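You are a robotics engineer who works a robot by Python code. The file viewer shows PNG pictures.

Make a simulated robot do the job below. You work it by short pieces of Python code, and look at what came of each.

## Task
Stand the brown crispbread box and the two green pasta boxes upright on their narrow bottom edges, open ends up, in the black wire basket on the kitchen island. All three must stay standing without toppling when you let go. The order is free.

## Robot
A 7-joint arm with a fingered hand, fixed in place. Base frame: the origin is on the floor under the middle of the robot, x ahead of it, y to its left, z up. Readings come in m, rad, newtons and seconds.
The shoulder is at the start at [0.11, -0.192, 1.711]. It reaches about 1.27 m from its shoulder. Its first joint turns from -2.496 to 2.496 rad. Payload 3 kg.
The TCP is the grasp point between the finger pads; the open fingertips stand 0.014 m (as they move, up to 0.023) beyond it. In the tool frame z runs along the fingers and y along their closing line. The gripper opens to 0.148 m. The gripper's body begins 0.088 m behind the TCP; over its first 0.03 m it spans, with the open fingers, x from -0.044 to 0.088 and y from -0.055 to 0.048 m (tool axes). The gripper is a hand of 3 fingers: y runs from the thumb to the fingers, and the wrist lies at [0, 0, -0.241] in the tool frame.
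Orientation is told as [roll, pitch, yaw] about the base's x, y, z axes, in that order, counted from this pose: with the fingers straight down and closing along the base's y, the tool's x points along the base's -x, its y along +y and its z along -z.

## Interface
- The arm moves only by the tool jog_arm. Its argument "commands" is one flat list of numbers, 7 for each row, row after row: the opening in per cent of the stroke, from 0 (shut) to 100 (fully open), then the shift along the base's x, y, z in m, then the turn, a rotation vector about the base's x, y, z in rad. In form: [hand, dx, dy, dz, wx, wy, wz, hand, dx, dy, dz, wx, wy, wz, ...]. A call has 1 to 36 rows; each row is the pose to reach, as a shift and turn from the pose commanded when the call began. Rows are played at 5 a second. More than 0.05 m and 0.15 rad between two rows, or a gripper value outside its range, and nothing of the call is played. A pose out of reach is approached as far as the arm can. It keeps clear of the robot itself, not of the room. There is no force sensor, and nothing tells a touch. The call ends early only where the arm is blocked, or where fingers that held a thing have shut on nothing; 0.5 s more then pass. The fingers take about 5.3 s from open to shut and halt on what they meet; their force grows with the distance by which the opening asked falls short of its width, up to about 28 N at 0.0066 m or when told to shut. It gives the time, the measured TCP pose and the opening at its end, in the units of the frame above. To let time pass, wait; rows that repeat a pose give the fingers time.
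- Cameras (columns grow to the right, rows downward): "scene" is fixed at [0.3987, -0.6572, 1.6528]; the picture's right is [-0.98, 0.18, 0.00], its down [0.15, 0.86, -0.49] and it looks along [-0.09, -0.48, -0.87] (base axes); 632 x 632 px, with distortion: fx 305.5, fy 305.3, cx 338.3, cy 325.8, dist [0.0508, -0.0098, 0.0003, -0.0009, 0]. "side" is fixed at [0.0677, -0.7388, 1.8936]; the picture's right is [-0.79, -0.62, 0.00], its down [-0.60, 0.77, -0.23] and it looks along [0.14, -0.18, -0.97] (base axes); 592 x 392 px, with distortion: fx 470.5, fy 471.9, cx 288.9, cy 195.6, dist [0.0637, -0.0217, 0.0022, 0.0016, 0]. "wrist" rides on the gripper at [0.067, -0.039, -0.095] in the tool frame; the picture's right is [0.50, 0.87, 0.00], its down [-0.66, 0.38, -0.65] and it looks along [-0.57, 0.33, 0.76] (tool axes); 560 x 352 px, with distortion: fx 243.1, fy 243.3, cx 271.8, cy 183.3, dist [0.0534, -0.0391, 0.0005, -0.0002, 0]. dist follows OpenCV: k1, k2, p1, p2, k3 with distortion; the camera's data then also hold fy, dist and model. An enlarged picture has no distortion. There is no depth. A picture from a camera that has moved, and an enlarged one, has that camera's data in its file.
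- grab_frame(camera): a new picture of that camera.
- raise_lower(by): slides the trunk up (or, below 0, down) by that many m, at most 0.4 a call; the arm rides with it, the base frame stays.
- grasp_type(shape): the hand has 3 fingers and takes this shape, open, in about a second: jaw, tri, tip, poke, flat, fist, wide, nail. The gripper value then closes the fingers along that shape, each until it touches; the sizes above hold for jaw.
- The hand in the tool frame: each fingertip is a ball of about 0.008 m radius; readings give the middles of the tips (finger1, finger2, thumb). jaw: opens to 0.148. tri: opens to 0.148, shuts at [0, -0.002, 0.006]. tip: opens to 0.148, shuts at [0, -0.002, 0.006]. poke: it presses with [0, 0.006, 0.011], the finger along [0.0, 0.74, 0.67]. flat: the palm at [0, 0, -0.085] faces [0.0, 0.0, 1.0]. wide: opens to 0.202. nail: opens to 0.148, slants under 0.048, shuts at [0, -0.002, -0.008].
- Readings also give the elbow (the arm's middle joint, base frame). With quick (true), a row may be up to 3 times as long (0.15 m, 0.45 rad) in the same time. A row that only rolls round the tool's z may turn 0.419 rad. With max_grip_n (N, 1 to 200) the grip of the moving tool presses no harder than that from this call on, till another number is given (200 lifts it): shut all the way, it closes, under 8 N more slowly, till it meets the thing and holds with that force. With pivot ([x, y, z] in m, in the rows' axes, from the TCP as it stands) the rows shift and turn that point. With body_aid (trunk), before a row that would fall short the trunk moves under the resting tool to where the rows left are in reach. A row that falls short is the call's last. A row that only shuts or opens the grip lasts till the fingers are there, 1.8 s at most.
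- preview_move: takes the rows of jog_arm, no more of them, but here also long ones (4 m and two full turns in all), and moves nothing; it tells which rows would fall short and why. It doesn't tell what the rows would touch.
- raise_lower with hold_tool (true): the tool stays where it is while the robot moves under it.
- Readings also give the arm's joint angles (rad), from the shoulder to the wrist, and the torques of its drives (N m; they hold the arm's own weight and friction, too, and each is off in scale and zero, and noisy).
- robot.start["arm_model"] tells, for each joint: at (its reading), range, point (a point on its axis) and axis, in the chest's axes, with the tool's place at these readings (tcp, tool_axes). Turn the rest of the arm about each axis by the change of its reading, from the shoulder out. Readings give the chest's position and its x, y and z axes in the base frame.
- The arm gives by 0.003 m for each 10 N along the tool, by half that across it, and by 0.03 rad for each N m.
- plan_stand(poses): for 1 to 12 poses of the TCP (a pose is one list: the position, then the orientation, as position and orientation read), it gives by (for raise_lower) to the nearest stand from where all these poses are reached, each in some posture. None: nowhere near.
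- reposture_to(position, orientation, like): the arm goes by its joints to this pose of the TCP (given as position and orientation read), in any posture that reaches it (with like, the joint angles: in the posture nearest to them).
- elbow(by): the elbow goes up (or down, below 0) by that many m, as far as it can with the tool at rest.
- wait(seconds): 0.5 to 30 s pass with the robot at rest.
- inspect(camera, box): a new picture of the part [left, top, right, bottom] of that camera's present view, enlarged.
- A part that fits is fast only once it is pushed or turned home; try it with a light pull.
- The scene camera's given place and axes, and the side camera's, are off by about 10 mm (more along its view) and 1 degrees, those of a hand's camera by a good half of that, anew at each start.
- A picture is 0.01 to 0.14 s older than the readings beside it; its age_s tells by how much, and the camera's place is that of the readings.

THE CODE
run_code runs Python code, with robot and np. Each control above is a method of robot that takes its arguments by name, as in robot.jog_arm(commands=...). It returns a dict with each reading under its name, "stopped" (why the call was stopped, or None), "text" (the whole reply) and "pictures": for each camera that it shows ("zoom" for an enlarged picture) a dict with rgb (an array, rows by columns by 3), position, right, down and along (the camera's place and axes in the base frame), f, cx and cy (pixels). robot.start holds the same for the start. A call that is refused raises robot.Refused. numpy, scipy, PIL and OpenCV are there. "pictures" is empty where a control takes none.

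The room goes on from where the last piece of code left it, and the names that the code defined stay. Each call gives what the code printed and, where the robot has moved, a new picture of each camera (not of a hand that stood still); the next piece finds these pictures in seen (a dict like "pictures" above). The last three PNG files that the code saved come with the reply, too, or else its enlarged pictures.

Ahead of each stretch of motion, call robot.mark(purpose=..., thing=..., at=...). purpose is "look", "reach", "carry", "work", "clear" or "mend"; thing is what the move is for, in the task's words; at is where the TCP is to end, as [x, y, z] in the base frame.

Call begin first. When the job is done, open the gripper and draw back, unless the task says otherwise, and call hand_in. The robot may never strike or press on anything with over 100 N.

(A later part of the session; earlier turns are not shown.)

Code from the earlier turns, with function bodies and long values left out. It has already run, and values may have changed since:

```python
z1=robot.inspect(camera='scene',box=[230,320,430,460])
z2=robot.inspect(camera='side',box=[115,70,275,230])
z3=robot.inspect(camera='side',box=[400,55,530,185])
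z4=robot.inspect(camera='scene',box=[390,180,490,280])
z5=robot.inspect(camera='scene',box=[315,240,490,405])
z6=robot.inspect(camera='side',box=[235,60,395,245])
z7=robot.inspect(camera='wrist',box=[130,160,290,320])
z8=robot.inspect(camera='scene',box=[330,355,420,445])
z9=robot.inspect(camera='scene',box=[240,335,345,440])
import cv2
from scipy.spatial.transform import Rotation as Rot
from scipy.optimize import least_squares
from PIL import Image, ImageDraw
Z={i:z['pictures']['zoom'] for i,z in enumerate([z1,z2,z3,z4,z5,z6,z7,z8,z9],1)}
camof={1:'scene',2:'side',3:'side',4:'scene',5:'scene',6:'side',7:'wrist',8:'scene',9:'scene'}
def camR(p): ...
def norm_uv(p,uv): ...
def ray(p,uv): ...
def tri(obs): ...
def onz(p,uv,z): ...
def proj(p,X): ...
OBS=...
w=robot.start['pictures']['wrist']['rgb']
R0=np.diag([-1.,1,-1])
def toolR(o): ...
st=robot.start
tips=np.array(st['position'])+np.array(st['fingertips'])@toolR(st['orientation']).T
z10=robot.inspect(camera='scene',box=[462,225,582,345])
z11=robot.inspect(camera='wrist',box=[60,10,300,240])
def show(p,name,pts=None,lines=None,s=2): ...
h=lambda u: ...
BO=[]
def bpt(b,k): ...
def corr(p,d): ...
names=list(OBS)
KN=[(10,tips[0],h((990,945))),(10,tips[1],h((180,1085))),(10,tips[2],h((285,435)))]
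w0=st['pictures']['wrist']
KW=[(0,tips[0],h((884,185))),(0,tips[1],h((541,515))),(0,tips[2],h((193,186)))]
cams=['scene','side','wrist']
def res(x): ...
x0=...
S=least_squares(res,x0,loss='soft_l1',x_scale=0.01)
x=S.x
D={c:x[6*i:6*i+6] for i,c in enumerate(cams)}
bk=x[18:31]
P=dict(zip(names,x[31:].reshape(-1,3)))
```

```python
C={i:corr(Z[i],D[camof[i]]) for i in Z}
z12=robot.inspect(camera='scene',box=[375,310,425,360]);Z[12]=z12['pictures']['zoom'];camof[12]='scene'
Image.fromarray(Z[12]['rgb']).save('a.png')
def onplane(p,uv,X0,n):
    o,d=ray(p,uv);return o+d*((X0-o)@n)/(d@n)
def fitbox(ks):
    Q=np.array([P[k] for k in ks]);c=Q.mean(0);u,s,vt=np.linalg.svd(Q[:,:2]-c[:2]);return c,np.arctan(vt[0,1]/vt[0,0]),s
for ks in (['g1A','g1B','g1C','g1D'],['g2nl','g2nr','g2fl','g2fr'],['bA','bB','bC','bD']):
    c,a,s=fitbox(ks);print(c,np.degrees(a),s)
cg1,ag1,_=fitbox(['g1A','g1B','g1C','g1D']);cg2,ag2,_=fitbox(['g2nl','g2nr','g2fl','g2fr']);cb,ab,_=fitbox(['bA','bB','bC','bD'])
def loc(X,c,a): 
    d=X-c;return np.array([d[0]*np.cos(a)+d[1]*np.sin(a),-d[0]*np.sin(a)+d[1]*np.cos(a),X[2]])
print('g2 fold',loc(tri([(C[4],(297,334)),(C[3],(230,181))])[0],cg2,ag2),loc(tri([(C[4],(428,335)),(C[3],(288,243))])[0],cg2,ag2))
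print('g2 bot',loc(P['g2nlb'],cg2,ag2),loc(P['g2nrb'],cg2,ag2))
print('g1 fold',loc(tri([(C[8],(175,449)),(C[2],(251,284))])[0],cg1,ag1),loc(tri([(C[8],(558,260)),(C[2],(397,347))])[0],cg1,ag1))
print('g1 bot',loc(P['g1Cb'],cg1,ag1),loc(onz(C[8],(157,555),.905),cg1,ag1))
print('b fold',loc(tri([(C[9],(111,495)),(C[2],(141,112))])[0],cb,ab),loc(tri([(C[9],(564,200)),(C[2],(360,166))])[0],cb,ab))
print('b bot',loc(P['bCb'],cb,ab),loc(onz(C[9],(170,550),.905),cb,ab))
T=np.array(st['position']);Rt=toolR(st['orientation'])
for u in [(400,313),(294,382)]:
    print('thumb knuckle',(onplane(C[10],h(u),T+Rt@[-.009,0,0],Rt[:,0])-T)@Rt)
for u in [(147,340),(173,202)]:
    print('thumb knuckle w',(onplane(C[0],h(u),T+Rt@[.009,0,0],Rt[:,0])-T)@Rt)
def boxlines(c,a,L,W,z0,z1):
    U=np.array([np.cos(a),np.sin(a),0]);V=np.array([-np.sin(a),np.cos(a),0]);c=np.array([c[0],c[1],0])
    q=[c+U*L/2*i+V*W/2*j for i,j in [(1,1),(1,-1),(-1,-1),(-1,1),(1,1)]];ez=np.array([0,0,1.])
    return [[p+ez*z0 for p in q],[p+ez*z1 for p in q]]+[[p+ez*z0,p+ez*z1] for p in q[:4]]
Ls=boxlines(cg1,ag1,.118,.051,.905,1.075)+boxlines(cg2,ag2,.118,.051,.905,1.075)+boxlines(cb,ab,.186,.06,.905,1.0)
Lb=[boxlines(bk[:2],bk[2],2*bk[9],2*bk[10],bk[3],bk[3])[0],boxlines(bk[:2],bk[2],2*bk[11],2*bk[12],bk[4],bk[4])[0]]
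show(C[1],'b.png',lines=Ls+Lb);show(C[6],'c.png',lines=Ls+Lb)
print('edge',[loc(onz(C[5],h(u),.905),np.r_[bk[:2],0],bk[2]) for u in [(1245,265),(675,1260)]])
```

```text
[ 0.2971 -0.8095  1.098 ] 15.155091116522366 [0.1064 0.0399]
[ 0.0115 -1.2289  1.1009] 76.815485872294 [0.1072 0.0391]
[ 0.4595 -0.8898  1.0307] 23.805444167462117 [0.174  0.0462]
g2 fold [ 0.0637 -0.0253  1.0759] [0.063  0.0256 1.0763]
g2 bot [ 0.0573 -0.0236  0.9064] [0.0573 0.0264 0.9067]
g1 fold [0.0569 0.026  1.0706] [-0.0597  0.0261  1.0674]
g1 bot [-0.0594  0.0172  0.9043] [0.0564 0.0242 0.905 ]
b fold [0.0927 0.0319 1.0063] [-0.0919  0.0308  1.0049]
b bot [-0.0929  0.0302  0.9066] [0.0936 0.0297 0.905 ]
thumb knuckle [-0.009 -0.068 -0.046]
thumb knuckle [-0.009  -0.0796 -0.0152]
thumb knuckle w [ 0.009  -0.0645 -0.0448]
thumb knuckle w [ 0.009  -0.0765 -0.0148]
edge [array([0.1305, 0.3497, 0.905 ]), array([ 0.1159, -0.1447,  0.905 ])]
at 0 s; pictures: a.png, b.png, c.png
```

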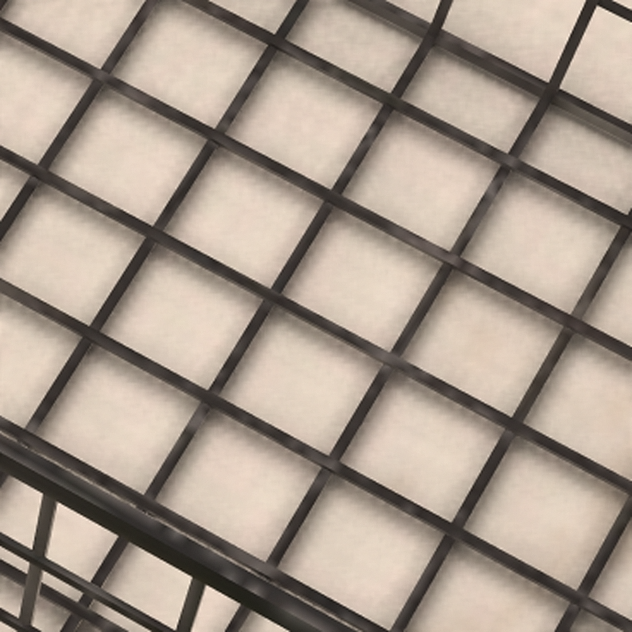

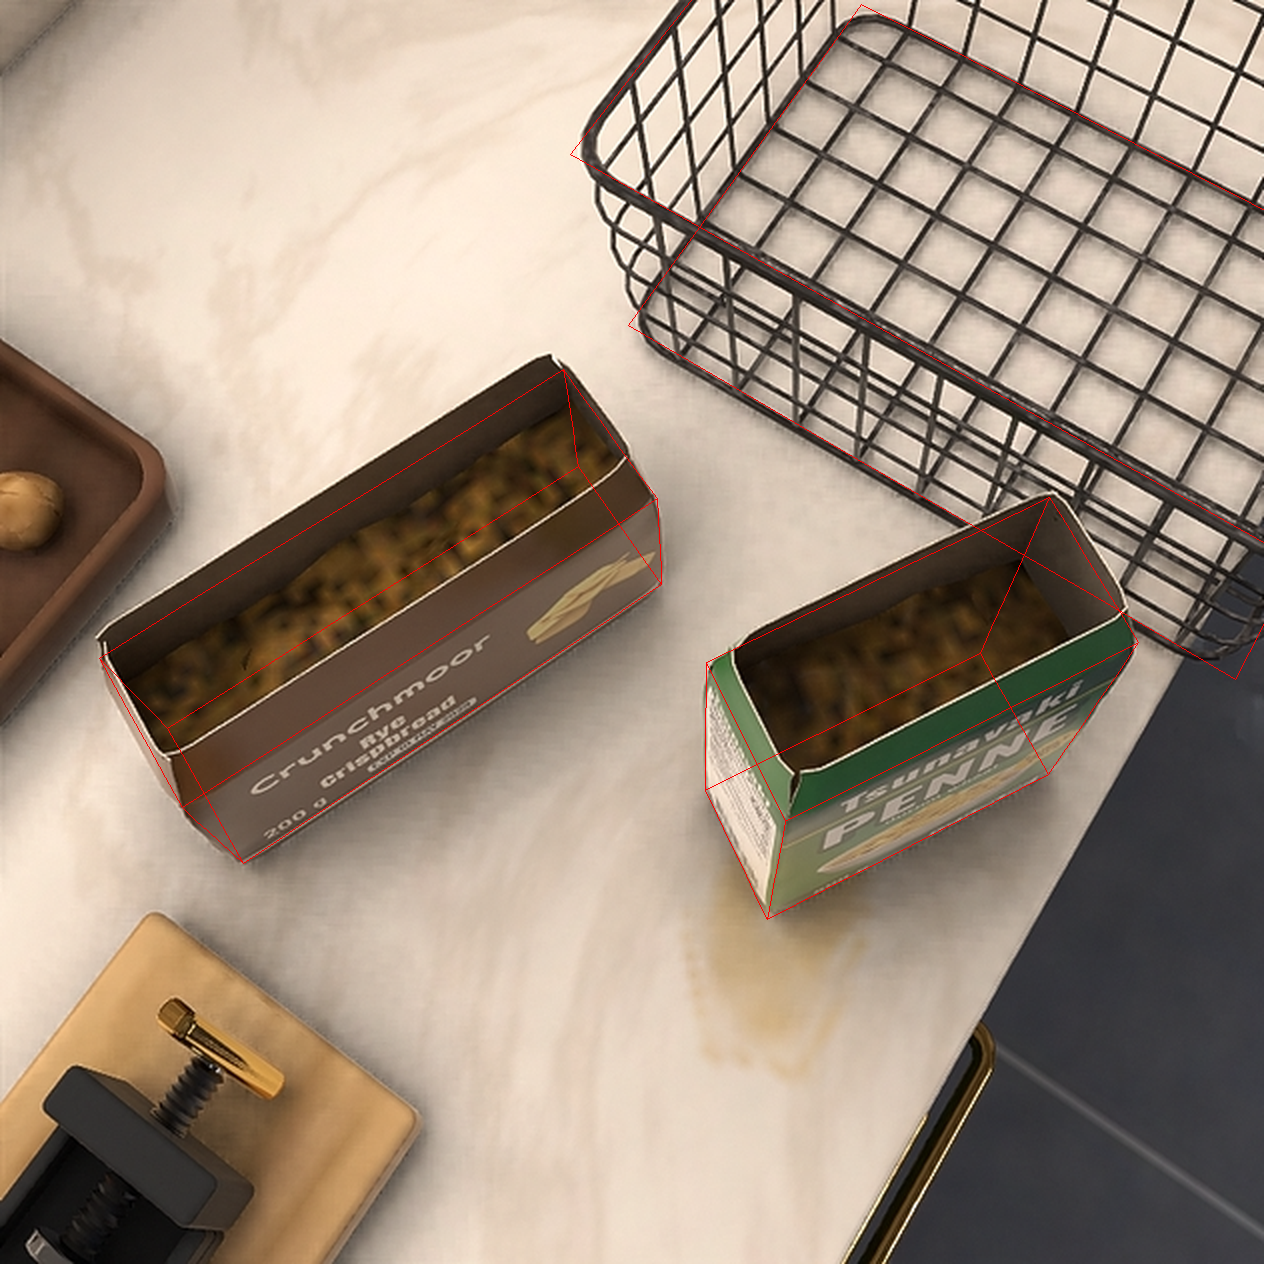

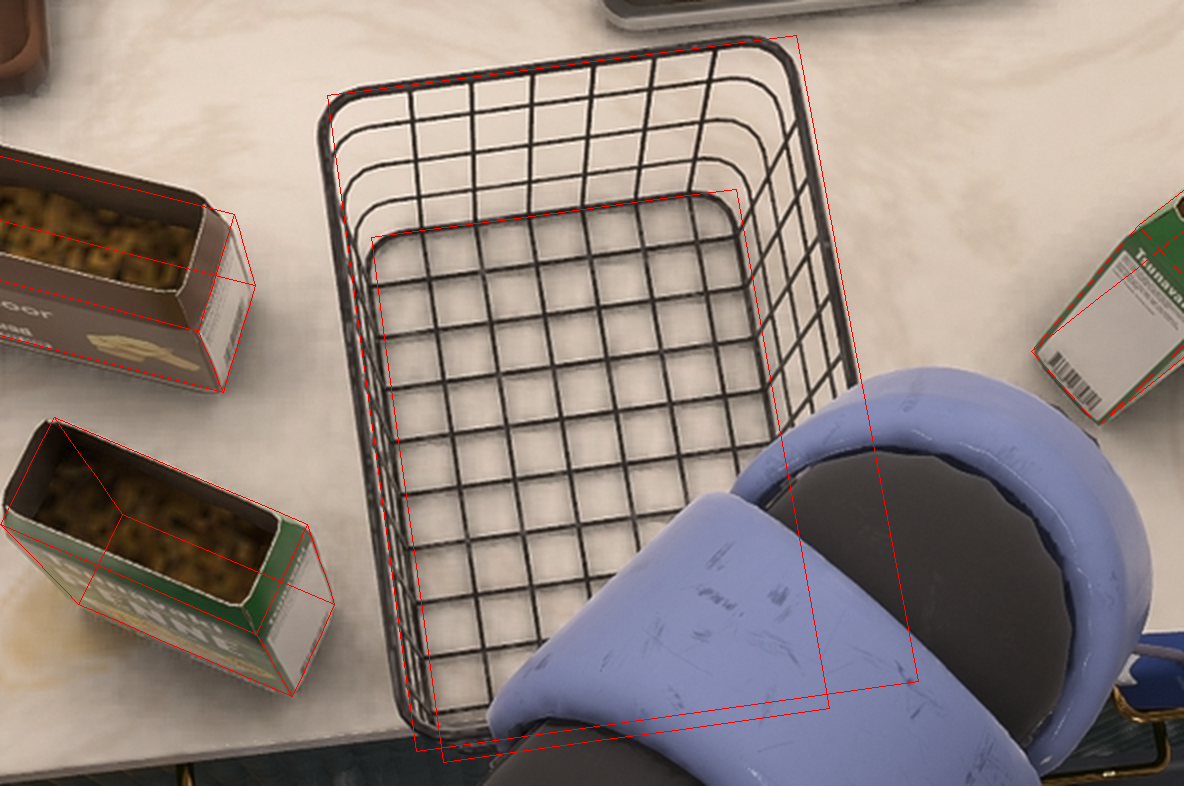

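```python
def UV(b=None):
    b=bk if b is None else b
    U=np.array([np.cos(b[2]),np.sin(b[2]),0]);return U,np.array([U[1],-U[0],0])
def inb(u,v,z):
    U,V=UV();return np.r_[bk[:2],z]+U*u+V*v
def ty(psi): return np.array([-np.sin(psi),np.cos(psi),0])
def tcp_for(c,psi,w,z):
    r=(w+.016)/1.5;return np.r_[c[:2],z]+ty(psi)*r/4
cmd={'p':np.array(st['position']),'psi':0.0,'g':100.}
psb=bk[2]-np.pi
pl=[(tcp_for(cb,ab,.06,1.16),ab),(tcp_for(cb,ab,.06,.985),ab),(tcp_for(cb,ab,.06,1.2),ab),(tcp_for(inb(0,-.032,0),psb,.06,1.18),psb),(tcp_for(inb(0,-.032,0),psb,.06,.988),psb),(tcp_for(inb(0,-.032,0),psb,.06,1.15),psb),
(tcp_for(cg1,ag1,.051,1.15),ag1),(tcp_for(cg1,ag1,.051,1.05),ag1),(tcp_for(cg1,ag1,.051,1.24),ag1),(tcp_for(inb(.066,.049,0),psb,.051,1.24),psb),(tcp_for(inb(.066,.049,0),psb,.051,1.053),psb),(tcp_for(inb(.066,.049,0),psb,.051,1.15),psb),
(tcp_for(cg2,ag2-np.pi,.051,1.15),ag2-np.pi),(tcp_for(cg2,ag2-np.pi,.051,1.05),ag2-np.pi),(tcp_for(cg2,ag2-np.pi,.051,1.24),ag2-np.pi),(tcp_for(inb(-.066,.049,0),psb,.051,1.24),psb),(tcp_for(inb(-.066,.049,0),psb,.051,1.053),psb)]
rows=[]
for p,a in pl: print(p,np.degrees(a)); rows+=[100,*(p-cmd['p']),0,0,a]
r=robot.preview_move(commands=[float(v) for v in rows]);print(r['text'])
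r=robot.plan_stand(poses=[[*map(float,p),0,0,float(a)] for p,a in [pl[i] for i in (1,2,3,4,7,8,9,10,13,14,15,16)]]);print(r['text'])
```

```text
[ 0.4543 -0.8782  1.16  ] 23.805444167462117
[ 0.4543 -0.8782  0.985 ] 23.805444167462117
[ 0.4543 -0.8782  1.2   ] 23.805444167462117
[ 0.1752 -1.0008  1.18  ] -43.47298676750873
[ 0.1752 -1.0008  0.988 ] -43.47298676750873
[ 0.1752 -1.0008  1.15  ] -43.47298676750873
[ 0.2942 -0.7987  1.15  ] 15.155091116522366
[ 0.2942 -0.7987  1.05  ] 15.155091116522366
[ 0.2942 -0.7987  1.24  ] 15.155091116522366
[ 0.182  -0.8977  1.24  ] -43.47298676750873
[ 0.182  -0.8977  1.053 ] -43.47298676750873
[ 0.182  -0.8977  1.15  ] -43.47298676750873
[ 0.0223 -1.2314  1.15  ] -103.184514127706
[ 0.0223 -1.2314  1.05  ] -103.184514127706
[ 0.0223 -1.2314  1.24  ] -103.184514127706
[ 0.2778 -0.9885  1.24  ] -43.47298676750873
[ 0.2778 -0.9885  1.053 ] -43.47298676750873
would fall short: row 1, 2, 4, 5, 6, 7, 8, 9, 10, 11, 13, 14, 15, 16, 17 (row 1: joint 3, 6 at its end (1 is at the shoulder); short by 0.391 m and 0.384 rad; another posture of the arm reaches the last pose; with body_aid the robot looks for a place from which the rows are in reach)
fingertips at the last pose, as now bent (base frame): [[0.255, -0.909, 1.048], [0.358, -1.007, 1.048], [0.222, -1.048, 1.048]]
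by: None
at 0 s; pictures: scene, wrist, side
```

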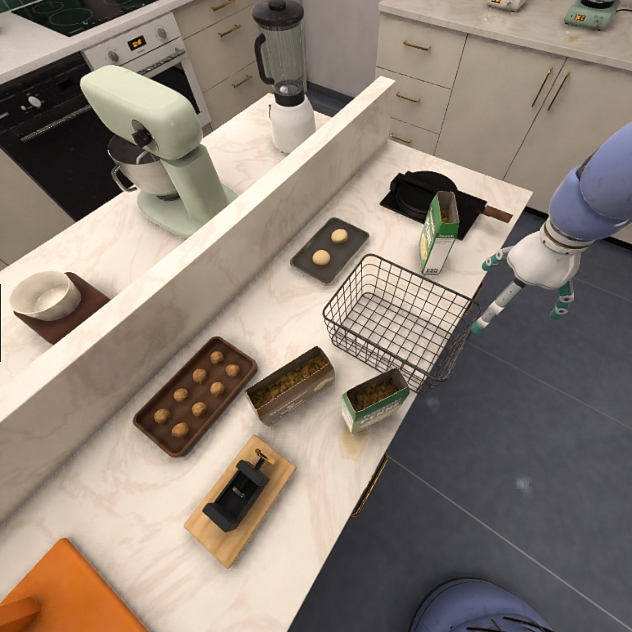

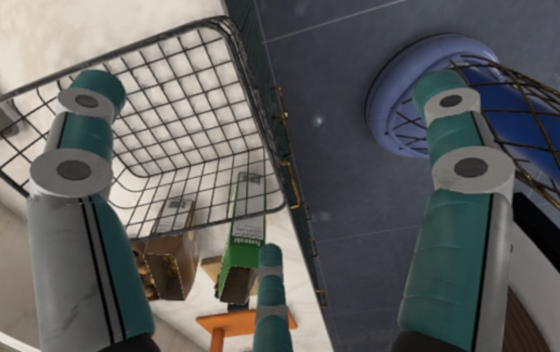

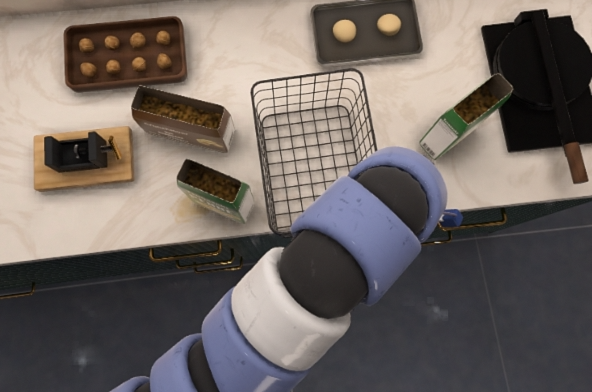

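```python
AM=st['arm_model'];q0=np.array(AM['at']);rng=np.array(AM['range']);s_=0.0796
def rx(a):c,s=np.cos(a),np.sin(a);return np.array([[1,0,0],[0,c,-s],[0,s,c]])
def ry(a):c,s=np.cos(a),np.sin(a);return np.array([[c,0,s],[0,1,0],[-s,0,c]])
def rz(a):c,s=np.cos(a),np.sin(a);return np.array([[c,-s,0],[s,c,0],[0,0,1]])
Rch=np.array(st['chest axes']).T;pch=np.array(st['chest position'])
Rtool0=np.eye(3)
def fk(q,dz=0,pts=False):
    p=pch+Rch@np.array(AM['point'][0])+[0,0,dz];R=np.diag([1.,-1,-1])@rz(q[0]);L=[p]
    def go(l):
        nonlocal p;p=p+R[:,2]*l;L.append(p)
    go(.0845)
    for i in range(3):R=R@ry(q[1]);go(s_)
    for i in range(2):R=R@rx(-q[2]);go(s_)
    for i in range(4):R=R@ry(q[3]);go(s_)
    R=R@rz(q[4]);go(.068)
    for i in range(3):R=R@ry(q[5]);go(s_ if i<2 else .241)
    R=R@rz(q[6])@Rtool0
    return (p,R,np.array(L)) if pts else (p,R)
p,R,L=fk(q0,pts=True)
print((L-pch)@Rch);print(R)
print(R.T@Rch@np.array(AM['tool_axes']).T)
```

```text
[[ 0.1099 -0.1866  0.0857]
 [ 0.1099 -0.1869  0.0012]
 [ 0.1261 -0.2054 -0.0745]
 [ 0.1569 -0.2404 -0.139 ]
 [ 0.1994 -0.2885 -0.1861]
 [ 0.198  -0.3585 -0.2238]
 [ 0.1533 -0.423  -0.2373]
 [ 0.116  -0.4933 -0.2373]
 [ 0.0875 -0.5664 -0.224 ]
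 [ 0.0693 -0.6393 -0.1977]
 [ 0.062  -0.7089 -0.1597]
 [ 0.0557 -0.7683 -0.1272]
 [ 0.0476 -0.846  -0.1422]
 [ 0.0422 -0.8967 -0.2035]
 [ 0.0421 -0.8981 -0.4445]]
[[-0.0004  1.     -0.0007]
 [ 1.      0.0004 -0.0028]
 [-0.0028 -0.0007 -1.    ]]
[[ 0.0003  1.      0.0001]
 [-1.      0.0003  0.0001]
 [ 0.0001 -0.0001  1.    ]]
at 0 s; pictures: none, as the robot has not moved
```

```python
Rtool0=np.array([[0,1.,0],[-1,0,0],[0,0,1]])
def TR(psi,tilt=0): # tilt>0: fingers lean toward (cos psi, sin psi)
    return rz(psi)@ry(-tilt)@R0
mid=rng.mean(1);half=(rng[:,1]-rng[:,0])/2
def rv(R): return cv2.Rodrigues(R)[0][:,0]
def ik(p,R,dz,qi,wreg=.004,wprev=0):
    def f(q):
        a,B=fk(q,dz);n=(q-mid)/half
        return np.r_[a-p,.3*rv(B@R.T),wreg*n**3,wprev*(q-qi)/half]
    s=least_squares(f,np.clip(qi,rng[:,0]+1e-4,rng[:,1]-1e-4),bounds=(rng[:,0],rng[:,1]),max_nfev=60)
    return s.x,np.linalg.norm(s.fun[:6])
import time;t0=time.time()
qn=np.array([1.3,.55,0,.1,0,.4,0])
def best(p,R,dz):
    o=[]
    for q7 in (-2,0,2):
        qi=qn.copy();qi[6]=q7;q,e=ik(p,R,dz,qi);o.append((e+.001*np.abs((q-mid)/half).max(),q,e))
    return min(o,key=lambda t:t[0])[1:]
for dz in (0,-.2,-.35):
    print('dz',dz)
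    for nm,p,R in [('brown',pl[1][0],TR(ab)),('brownup',pl[2][0],TR(ab)),('bplace',pl[4][0],TR(psb)),('g1',pl[7][0],TR(ag1)),('g1up',pl[8][0],TR(ag1))]+[('g2 %d'%t,pl[13][0],TR(ag2-np.pi,np.radians(t))) for t in (30,40,50,60)]:
        q,e=best(p,R,dz);print(nm,np.round(q,2),round(e,4))
print(time.time()-t0)
```

```text
dz 0
brown [ 1.56  0.36 -0.3   0.1   2.86  0.51  0.15] 0.0047
brownup [ 0.45  0.41  0.47  0.16 -2.84  0.67 -0.08] 0.0001
bplace [ 1.08  0.37  0.28  0.09 -2.86  0.49  0.72] 0.0323
g1 [ 0.82  0.17  0.51  0.36 -2.17  0.67  0.38] 0.0001
g1up [ 1.56  0.21 -0.63  0.45  1.73  0.68 -0.52] 0.0676
g2 30 [ 1.64  0.45 -0.   -0.01 -0.12 -0.22 -1.34] 0.0784
g2 40 [ 1.63  0.44 -0.   -0.02 -0.22 -0.16 -1.25] 0.0567
g2 50 [ 1.62  0.42 -0.   -0.02 -0.44 -0.1  -1.03] 0.0411
g2 60 [ 1.62  0.41 -0.01 -0.03 -1.2  -0.06 -0.28] 0.0336
dz -0.2
brown [ 1.72  0.4  -0.45  0.17  2.81  0.67  0.16] 0.0001
brownup [ 1.96  0.49 -0.63  0.17  2.86  0.68  0.29] 0.0746
bplace [ 1.93  0.4  -0.34  0.19  2.86  0.66  0.92] 0.0194
g1 [ 1.54  0.21 -0.63  0.45  1.71  0.68 -0.53] 0.0719
g1up [ 0.2   0.65  0.63  0.1   2.63  0.68 -0.37] 0.0678
g2 30 [ 1.63  0.53 -0.   -0.01 -0.1  -0.32 -1.37] 0.0419
g2 40 [ 1.77  0.53 -0.11 -0.03  2.86  0.26  1.97] 0.0192
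g2 50 [ 1.86  0.46 -0.18  0.05  2.77  0.26  1.97] 0.0001
g2 60 [ 1.3   0.4   0.21  0.12 -0.03 -0.22 -1.36] 0.0
dz -0.35
brown [ 0.23  0.46  0.63  0.16 -2.86  0.68 -0.18] 0.0424
brownup [ 1.87  0.65 -0.44  0.11 -2.76  0.68  0.37] 0.0676
bplace [ 0.83  0.47  0.5   0.17 -2.86  0.68  0.66] 0.0517
g1 [ 0.24  0.65  0.63  0.08  2.67  0.68 -0.36] 0.06
g1up [ 0.06  0.65  0.63  0.18  2.45  0.68 -0.46] 0.1257
g2 30 [ 1.63  0.59 -0.   -0.01 -0.09 -0.39 -1.39] 0.0404
g2 40 [ 1.62  0.59 -0.   -0.01 -0.14 -0.34 -1.36] 0.0085
g2 50 [ 1.43  0.49  0.13  0.13 -0.08 -0.37 -1.44] 0.0
g2 60 [ 1.94  0.43 -0.25  0.17  2.7   0.33  1.88] 0.0001
2.252664089202881
at 0 s; pictures: none, as the robot has not moved
```

```python
from scipy.optimize import minimize
def ikm(p,R,dz,qi):
    # maximise the smallest margin (in real bend angle) to the joint ends
    mul=np.array([1,3,2,4,1,3,1.])
    q,e=ik(p,R,dz,qi)
    if e>2e-3: return q,-e
    def eq(x):
        a,B=fk(x[:7],dz);return np.r_[a-p,.3*rv(B@R.T)]
    s=minimize(lambda x:-x[7],np.r_[q,0],constraints=[{'type':'eq','fun':eq},{'type':'ineq','fun':lambda x:np.r_[(x[:7]-rng[:,0])*mul-x[7],(rng[:,1]-x[:7])*mul-x[7]]}],method='SLSQP',options={'maxiter':40})
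    if np.linalg.norm(eq(s.x))>1e-3: return q,0.
    return s.x[:7],s.x[7]
qA=np.array([.9,.35,.45,.18,-2.3,.55,0]);qB=np.array([.9,.35,.45,.18,.7,-.55,2.5])
def ev(p,R,dz):
    o=[]
    for q7 in (-1.5,1.5):
        qi=qA.copy();qi[6]=q7;o.append(ikm(p,R,dz,qi))
    return max(o,key=lambda t:t[1])
t0=time.time()
for dz in (0.05,-.05,-.15):
  for t in (-20,0,20,35):
    tt=np.radians(t);out=[]
    for nm,p,R in [('b',pl[1][0],TR(ab,tt)),('bup',np.r_[pl[2][0][:2],1.15],TR(ab,tt)),('bover',inb(0,.05,1.15),TR(psb,tt)),('bpl',inb(0,.05,.99),TR(psb,tt)),('g1',pl[7][0],TR(ag1,tt)),('g1up',np.r_[pl[8][0][:2],1.2],TR(ag1,tt)),('g1over',inb(.066,-.025,1.21),TR(psb,tt)),('g1pl',inb(.066,-.025,1.05),TR(psb,tt))]:
        q,m=ikm(p,R,dz,qA);out.append('%s %.3f'%(nm,m))
    print(dz,t,' | '.join(out))
print(time.time()-t0)
```

```text
0.05 -20 b -0.059 | bup -0.039 | bover -0.071 | bpl -0.089 | g1 0.101 | g1up -0.049 | g1over -0.072 | g1pl -0.078
0.05 0 b -0.014 | bup 0.067 | bover 0.074 | bpl -0.013 | g1 0.172 | g1up -0.025 | g1over 0.070 | g1pl -0.002
0.05 20 b 0.000 | bup 0.313 | bover 0.330 | bpl 0.504 | g1 0.257 | g1up 0.039 | g1over 0.219 | g1pl 0.504
0.05 35 b -0.019 | bup 0.394 | bover 0.523 | bpl 0.655 | g1 0.284 | g1up 0.097 | g1over 0.407 | g1pl 0.655
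-0.05 -20 b -0.044 | bup -0.041 | bover -0.082 | bpl -0.075 | g1 -0.032 | g1up -0.096 | g1over -0.095 | g1pl -0.070
-0.05 0 b 0.020 | bup 0.029 | bover 0.032 | bpl 0.032 | g1 0.007 | g1up -0.085 | g1over -0.012 | g1pl 0.070
-0.05 20 b 0.346 | bup 0.184 | bover 0.168 | bpl 0.437 | g1 0.110 | g1up -0.028 | g1over 0.062 | g1pl 0.318
-0.05 35 b 0.452 | bup 0.264 | bover 0.378 | bpl 0.619 | g1 0.159 | g1up -0.008 | g1over 0.268 | g1pl 0.493
-0.15 -20 b -0.039 | bup -0.065 | bover -0.114 | bpl -0.072 | g1 -0.069 | g1up -0.152 | g1over -0.136 | g1pl -0.079
-0.15 0 b 0.077 | bup -0.027 | bover -0.027 | bpl 0.083 | g1 -0.071 | g1up -0.130 | g1over -0.054 | g1pl 0.030
-0.15 20 b 0.272 | bup 0.038 | bover 0.015 | bpl 0.264 | g1 -0.009 | g1up -0.064 | g1over -0.029 | g1pl 0.155
-0.15 35 b 0.351 | bup 0.129 | bover 0.241 | bpl 0.463 | g1 0.032 | g1up -0.038 | g1over 0.124 | g1pl 0.351
2.0797626972198486
at 0 s; pictures: none, as the robot has not moved
```

```python
from scipy.interpolate import BSpline
cur=np.r_[st['position'],0,0,100.]   # x y z psi tilt grip (commanded)
def W(p,psi,tilt,g): return np.r_[p,psi,tilt,g]
def mkpath(ws,start=None,blend=.04,vmax=.04,wmax=.12,ramp=3):
    ws=[cur if start is None else start]+list(ws)
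    def dist(a,b): return max(np.linalg.norm(a[:3]-b[:3])/vmax,np.linalg.norm(a[3:5]-b[3:5])/wmax,1e-6)
    pts=[ws[0]]
    for i in range(1,len(ws)-1):
        a,b,c=ws[i-1:i+2];bl=blend[i-1] if hasattr(blend,'__len__') else blend
        f1=min(.5 if i>1 else 1,bl/max(np.linalg.norm((b-a)[:3]),1e-6));f2=min(.5 if i<len(ws)-2 else 1,bl/max(np.linalg.norm((c-b)[:3]),1e-6))
        A=b+(a-b)*f1;B=b+(c-b)*f2
        pts+=[(1-t)**2*A+2*t*(1-t)*b+t*t*B for t in np.linspace(0,1,20)]
    pts.append(ws[-1]);pts=np.array(pts)
    s=np.r_[0,np.cumsum([dist(a,b) for a,b in zip(pts[:-1],pts[1:])])]
    n=1
    while True:
        k=np.arange(n)+1;v=np.minimum(1,np.minimum(k,n+1-k)/(ramp+.5))
        if v.sum()>=s[-1]:break
        n+=1
    ss=np.cumsum(v)/v.sum()*s[-1]
    return np.array([np.interp(ss,s,pts[:,j]) for j in range(6)]).T
def torows(path):
    Rc=TR(cur[3],cur[4]);o=[]
    for w in path: o+=[float(np.clip(w[5],0,100)),*map(float,w[:3]-cur[:3]),*map(float,Rot.from_matrix(TR(w[3],w[4])@Rc.T).as_rotvec())]
    return o
def go(path,**kw):
    global cur,last
    last=robot.jog_arm(commands=torows(path),**kw);cur=np.array(path[-1],float)
    print(last['text']);print('stopped',last['stopped'],'err',np.array(last['position'])-cur[:3],rv(toolR(last['orientation'])@TR(cur[3],cur[4]).T))
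    return last
def pv(path): print(len(path),robot.preview_move(commands=torows(path))['text'])
tb=np.radians(18)
pb=tcp_for(cb,ab,.06,.986)
p1=mkpath([W([.2,-.91,1.175],ab*.45,tb*.8,96),W([pb[0],pb[1],1.17],ab,tb,90),W([pb[0],pb[1],1.085],ab,tb,90)],blend=[.08,.07])
print(p1);pv(p1)
pbp=tcp_for(inb(-.005,.037,0),psb,.06,.99)
ext=[W(pb,ab,tb,90),W([pb[0],pb[1],1.155],ab,tb,90),W([pbp[0],pbp[1],1.155],psb,tb,90),W(pbp,psb,tb,90)]
pv(np.r_[p1,ext])
d2=np.array([np.cos(ag2),np.sin(ag2),0])
for dz in (-.1,-.15,-.2,-.25,-.3):
  for t in (45,50,55,60):
    tt=np.radians(t);qi=np.array([1.3,.45,.2,.05,-2.5,.25,-1.5])
    q,m=ikm(tcp_for(cg2,ag2,.051,1.042)+d2*.015,TR(ag2,-tt),dz,qi)
    q2,m2=ikm(tcp_for(inb(-.051,-.035,0),psb+np.pi,.051,1.21),TR(psb+np.pi,-tt),dz,q)
    print(dz,t,np.round(q,2),round(m,3),np.round(q2,2),round(m2,3))
```

```text
[[ 0.0528 -0.9042  1.1748  0.0129  0.0173 99.7249]
 [ 0.0745 -0.9051  1.1748  0.0386  0.0519 99.1746]
 [ 0.1071 -0.9064  1.1749  0.0772  0.1037 98.3492]
 [ 0.1452 -0.9075  1.1749  0.1216  0.1616 97.3893]
 [ 0.1833 -0.9073  1.1747  0.1637  0.208  96.4437]
 [ 0.2214 -0.9056  1.1744  0.2031  0.2423 95.5144]
 [ 0.2593 -0.9024  1.1738  0.2399  0.2642 94.6032]
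 [ 0.2971 -0.8979  1.1731  0.2742  0.2753 93.7089]
 [ 0.3349 -0.8931  1.1723  0.3082  0.2847 92.8174]
 [ 0.3727 -0.8884  1.1716  0.3421  0.294  91.926 ]
 [ 0.4102 -0.8837  1.168   0.3758  0.3033 91.0412]
 [ 0.4413 -0.8798  1.1477  0.4038  0.3109 90.3069]
 [ 0.453  -0.8784  1.1176  0.4143  0.3138 90.0309]
 [ 0.4543 -0.8782  1.0959  0.4155  0.3142 90.    ]
 [ 0.4543 -0.8782  1.085   0.4155  0.3142 90.    ]]
15 every row is in reach
fingertips at the last pose, as now bent (base frame): [[0.378, -0.867, 1.059], [0.501, -0.812, 1.102], [0.489, -0.952, 1.081]]
19 every row is in reach
fingertips at the last pose, as now bent (base frame): [[0.207, -0.879, 0.964], [0.305, -0.972, 1.007], [0.171, -1.014, 0.986]]
-0.1 45 [ 1.27  0.47  0.27 -0.03 -2.86  0.16 -1.75] -0.031 [ 1.22  0.33  0.42  0.27 -2.04  0.54 -2.26] 0.419
-0.1 50 [ 1.25  0.47  0.27 -0.05 -2.86  0.11 -1.77] -0.021 [ 1.3   0.31  0.38  0.29 -1.99  0.52 -2.24] 0.493
-0.1 55 [ 1.25  0.48  0.27 -0.08 -2.86  0.06 -1.78] -0.012 [ 1.37  0.3   0.34  0.31 -1.95  0.49 -2.25] 0.569
-0.1 60 [ 1.33  0.5   0.2  -0.12 -2.1  -0.02 -2.55] 0.449 [ 1.44  0.28  0.31  0.32 -1.92  0.47 -2.27] 0.645
-0.15 45 [ 1.19  0.46  0.32  0.01 -2.86  0.22 -1.72] -0.029 [ 1.18  0.36  0.45  0.27 -2.03  0.56 -2.25] 0.349
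-0.15 50 [ 1.15  0.46  0.34 -0.01 -2.86  0.17 -1.74] -0.019 [ 1.27  0.34  0.42  0.29 -1.97  0.54 -2.21] 0.426
-0.15 55 [ 1.12  0.49  0.35 -0.05 -2.86  0.1  -1.79] -0.009 [ 1.35  0.32  0.38  0.31 -1.92  0.51 -2.2 ] 0.506
-0.15 60 [ 1.09  0.45  0.35 -0.02 -2.92  0.09 -1.65] -0.058 [ 1.42  0.3   0.34  0.32 -1.9   0.49 -2.21] 0.587
-0.2 45 [ 1.15  0.45  0.36  0.06 -2.86  0.27 -1.69] -0.029 [ 1.12  0.39  0.49  0.25 -2.06  0.59 -2.26] 0.279
-0.2 50 [ 1.09  0.45  0.38  0.04 -2.86  0.23 -1.7 ] -0.019 [ 1.22  0.37  0.45  0.28 -1.96  0.56 -2.2 ] 0.358
-0.2 55 [ 1.04  0.46  0.41  0.01 -2.86  0.18 -1.72] -0.01 [ 1.31  0.35  0.41  0.31 -1.91  0.53 -2.18] 0.442
-0.2 60 [ 1.01  0.49  0.42 -0.04 -2.89  0.1  -1.77] -0.028 [ 1.39  0.33  0.36  0.32 -1.87  0.5  -2.17] 0.527
-0.25 45 [ 1.13  0.45  0.38  0.09 -2.86  0.32 -1.67] -0.031 [ 1.04  0.44  0.52  0.23 -2.13  0.61 -2.3 ] 0.211
-0.25 50 [ 1.08  0.45  0.4   0.08 -2.86  0.28 -1.67] -0.021 [ 1.16  0.4   0.48  0.26 -1.99  0.58 -2.22] 0.288
-0.25 55 [ 1.02  0.45  0.43  0.06 -2.86  0.23 -1.68] -0.012 [ 1.26  0.38  0.44  0.29 -1.9   0.56 -2.17] 0.376
-0.25 60 [ 0.96  0.45  0.46  0.03 -2.86  0.18 -1.7 ] -0.004 [ 1.35  0.36  0.4   0.32 -1.86  0.53 -2.14] 0.466
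-0.3 45 [ 1.13  0.46  0.38  0.12 -2.86  0.35 -1.66] -0.035 [ 0.95  0.5   0.55  0.19 -2.28  0.63 -2.39] 0.157
-0.3 50 [ 1.08  0.45  0.41  0.11 -2.86  0.32 -1.66] -0.025 [ 1.08  0.45  0.52  0.24 -2.06  0.61 -2.26] 0.217
-0.3 55 [ 1.02  0.45  0.44  0.1  -2.86  0.28 -1.66] -0.015 [ 1.2   0.41  0.48  0.27 -1.93  0.58 -2.18] 0.305
-0.3 60 [ 0.96  0.45  0.47  0.08 -2.86  0.23 -1.66] -0.007 [ 1.3   0.39  0.43  0.3  -1.86  0.55 -2.13] 0.4
at 0 s; pictures: scene, wrist, side
```

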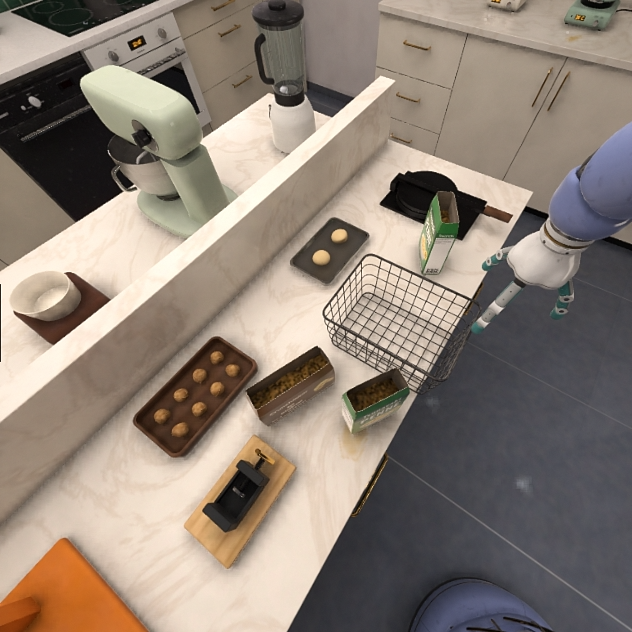

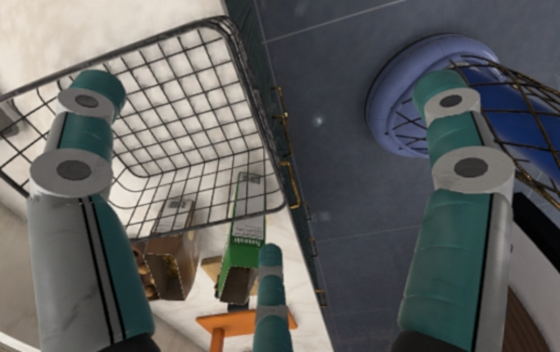

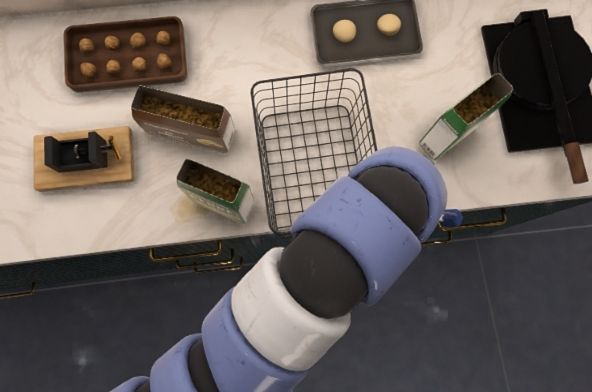

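```python
robot.mark(purpose='reach',thing='brown crispbread box',at=[float(v) for v in pb])
r1=go(p1)
```

```text
clock: 4.5
position: [0.455, -0.8785, 1.0855]
orientation: [0.002, -0.308, 0.412]
gripper_width: 0.131
shape: jaw
fingertips: [[0.0637, 0.0371, 0.0069], [-0.0635, 0.037, 0.0062], [-0.0005, -0.0744, 0.0063]]
joint angles: [0.656, 0.365, 0.412, 0.136, -2.478, 0.604, -0.126]
joint torques: [0.0, 18.54, 5.13, 5.06, 0.92, 0.23, 0.2]
elbow: [0.296, -0.6584, 1.3828]
joints allow a turn about the tool's z of: [3.316, -2.967]
trunk travel left (down, up): [-0.828, 0.062]
chest position: [0.0013, -0.0061, 1.6248]
chest axes: [[1.0, 0.0, -0.001], [0.0, 1.0, 0.0032], [0.001, -0.0032, 1.0]]
stopped None err [ 0.0007 -0.0003  0.0005] [-0.0007  0.0064 -0.0029]
at 5 s; pictures: scene, wrist, side
```

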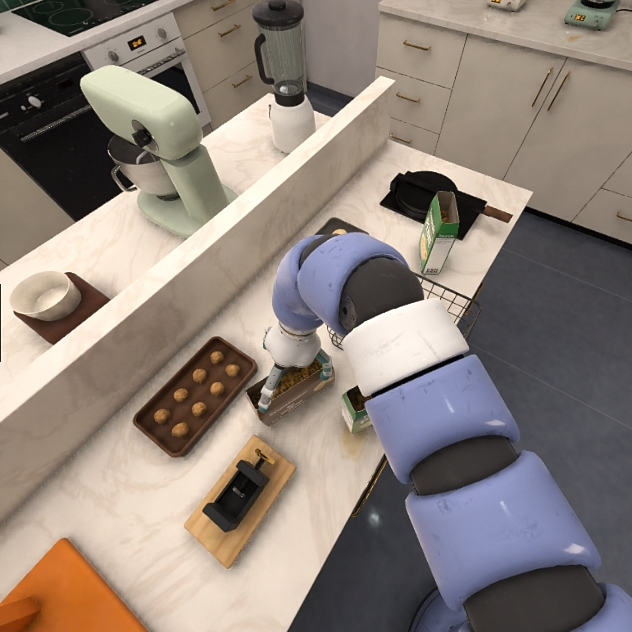

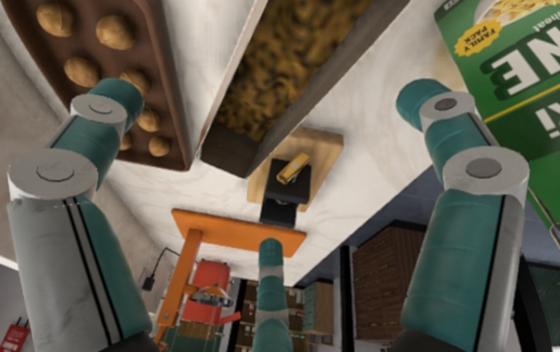

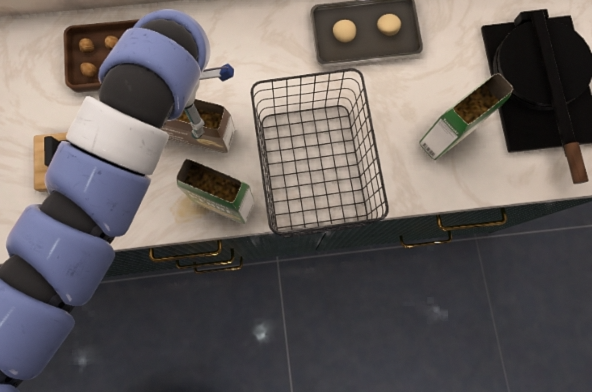

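```python
def tipsof(r): return np.array(r['position'])+np.array(r['fingertips'])@toolR(r['orientation']).T
def addz(cam,box=None,p=None):
    i=max(Z)+1;Z[i]=p if p is not None else robot.inspect(camera=cam,box=box)['pictures']['zoom'];camof[i]=cam;C[i]=corr(Z[i],D[cam]);return i
iw=addz('wrist',p=seen['wrist']);isc=addz('scene',[240,325,345,430]);isd=addz('side',[240,62,400,242])
print(iw,isc,isd)
top=[[P[k] for k in ('bA','bB','bC','bD','bA')]]
show(C[iw],'a.png',tipsof(r1),Ls+top);show(C[isc],'b.png',tipsof(r1),top);show(C[isd],'c.png',lines=Lb,s=3)
```

```text
13 14 15
at 5 s; pictures: a.png, b.png, c.png
```

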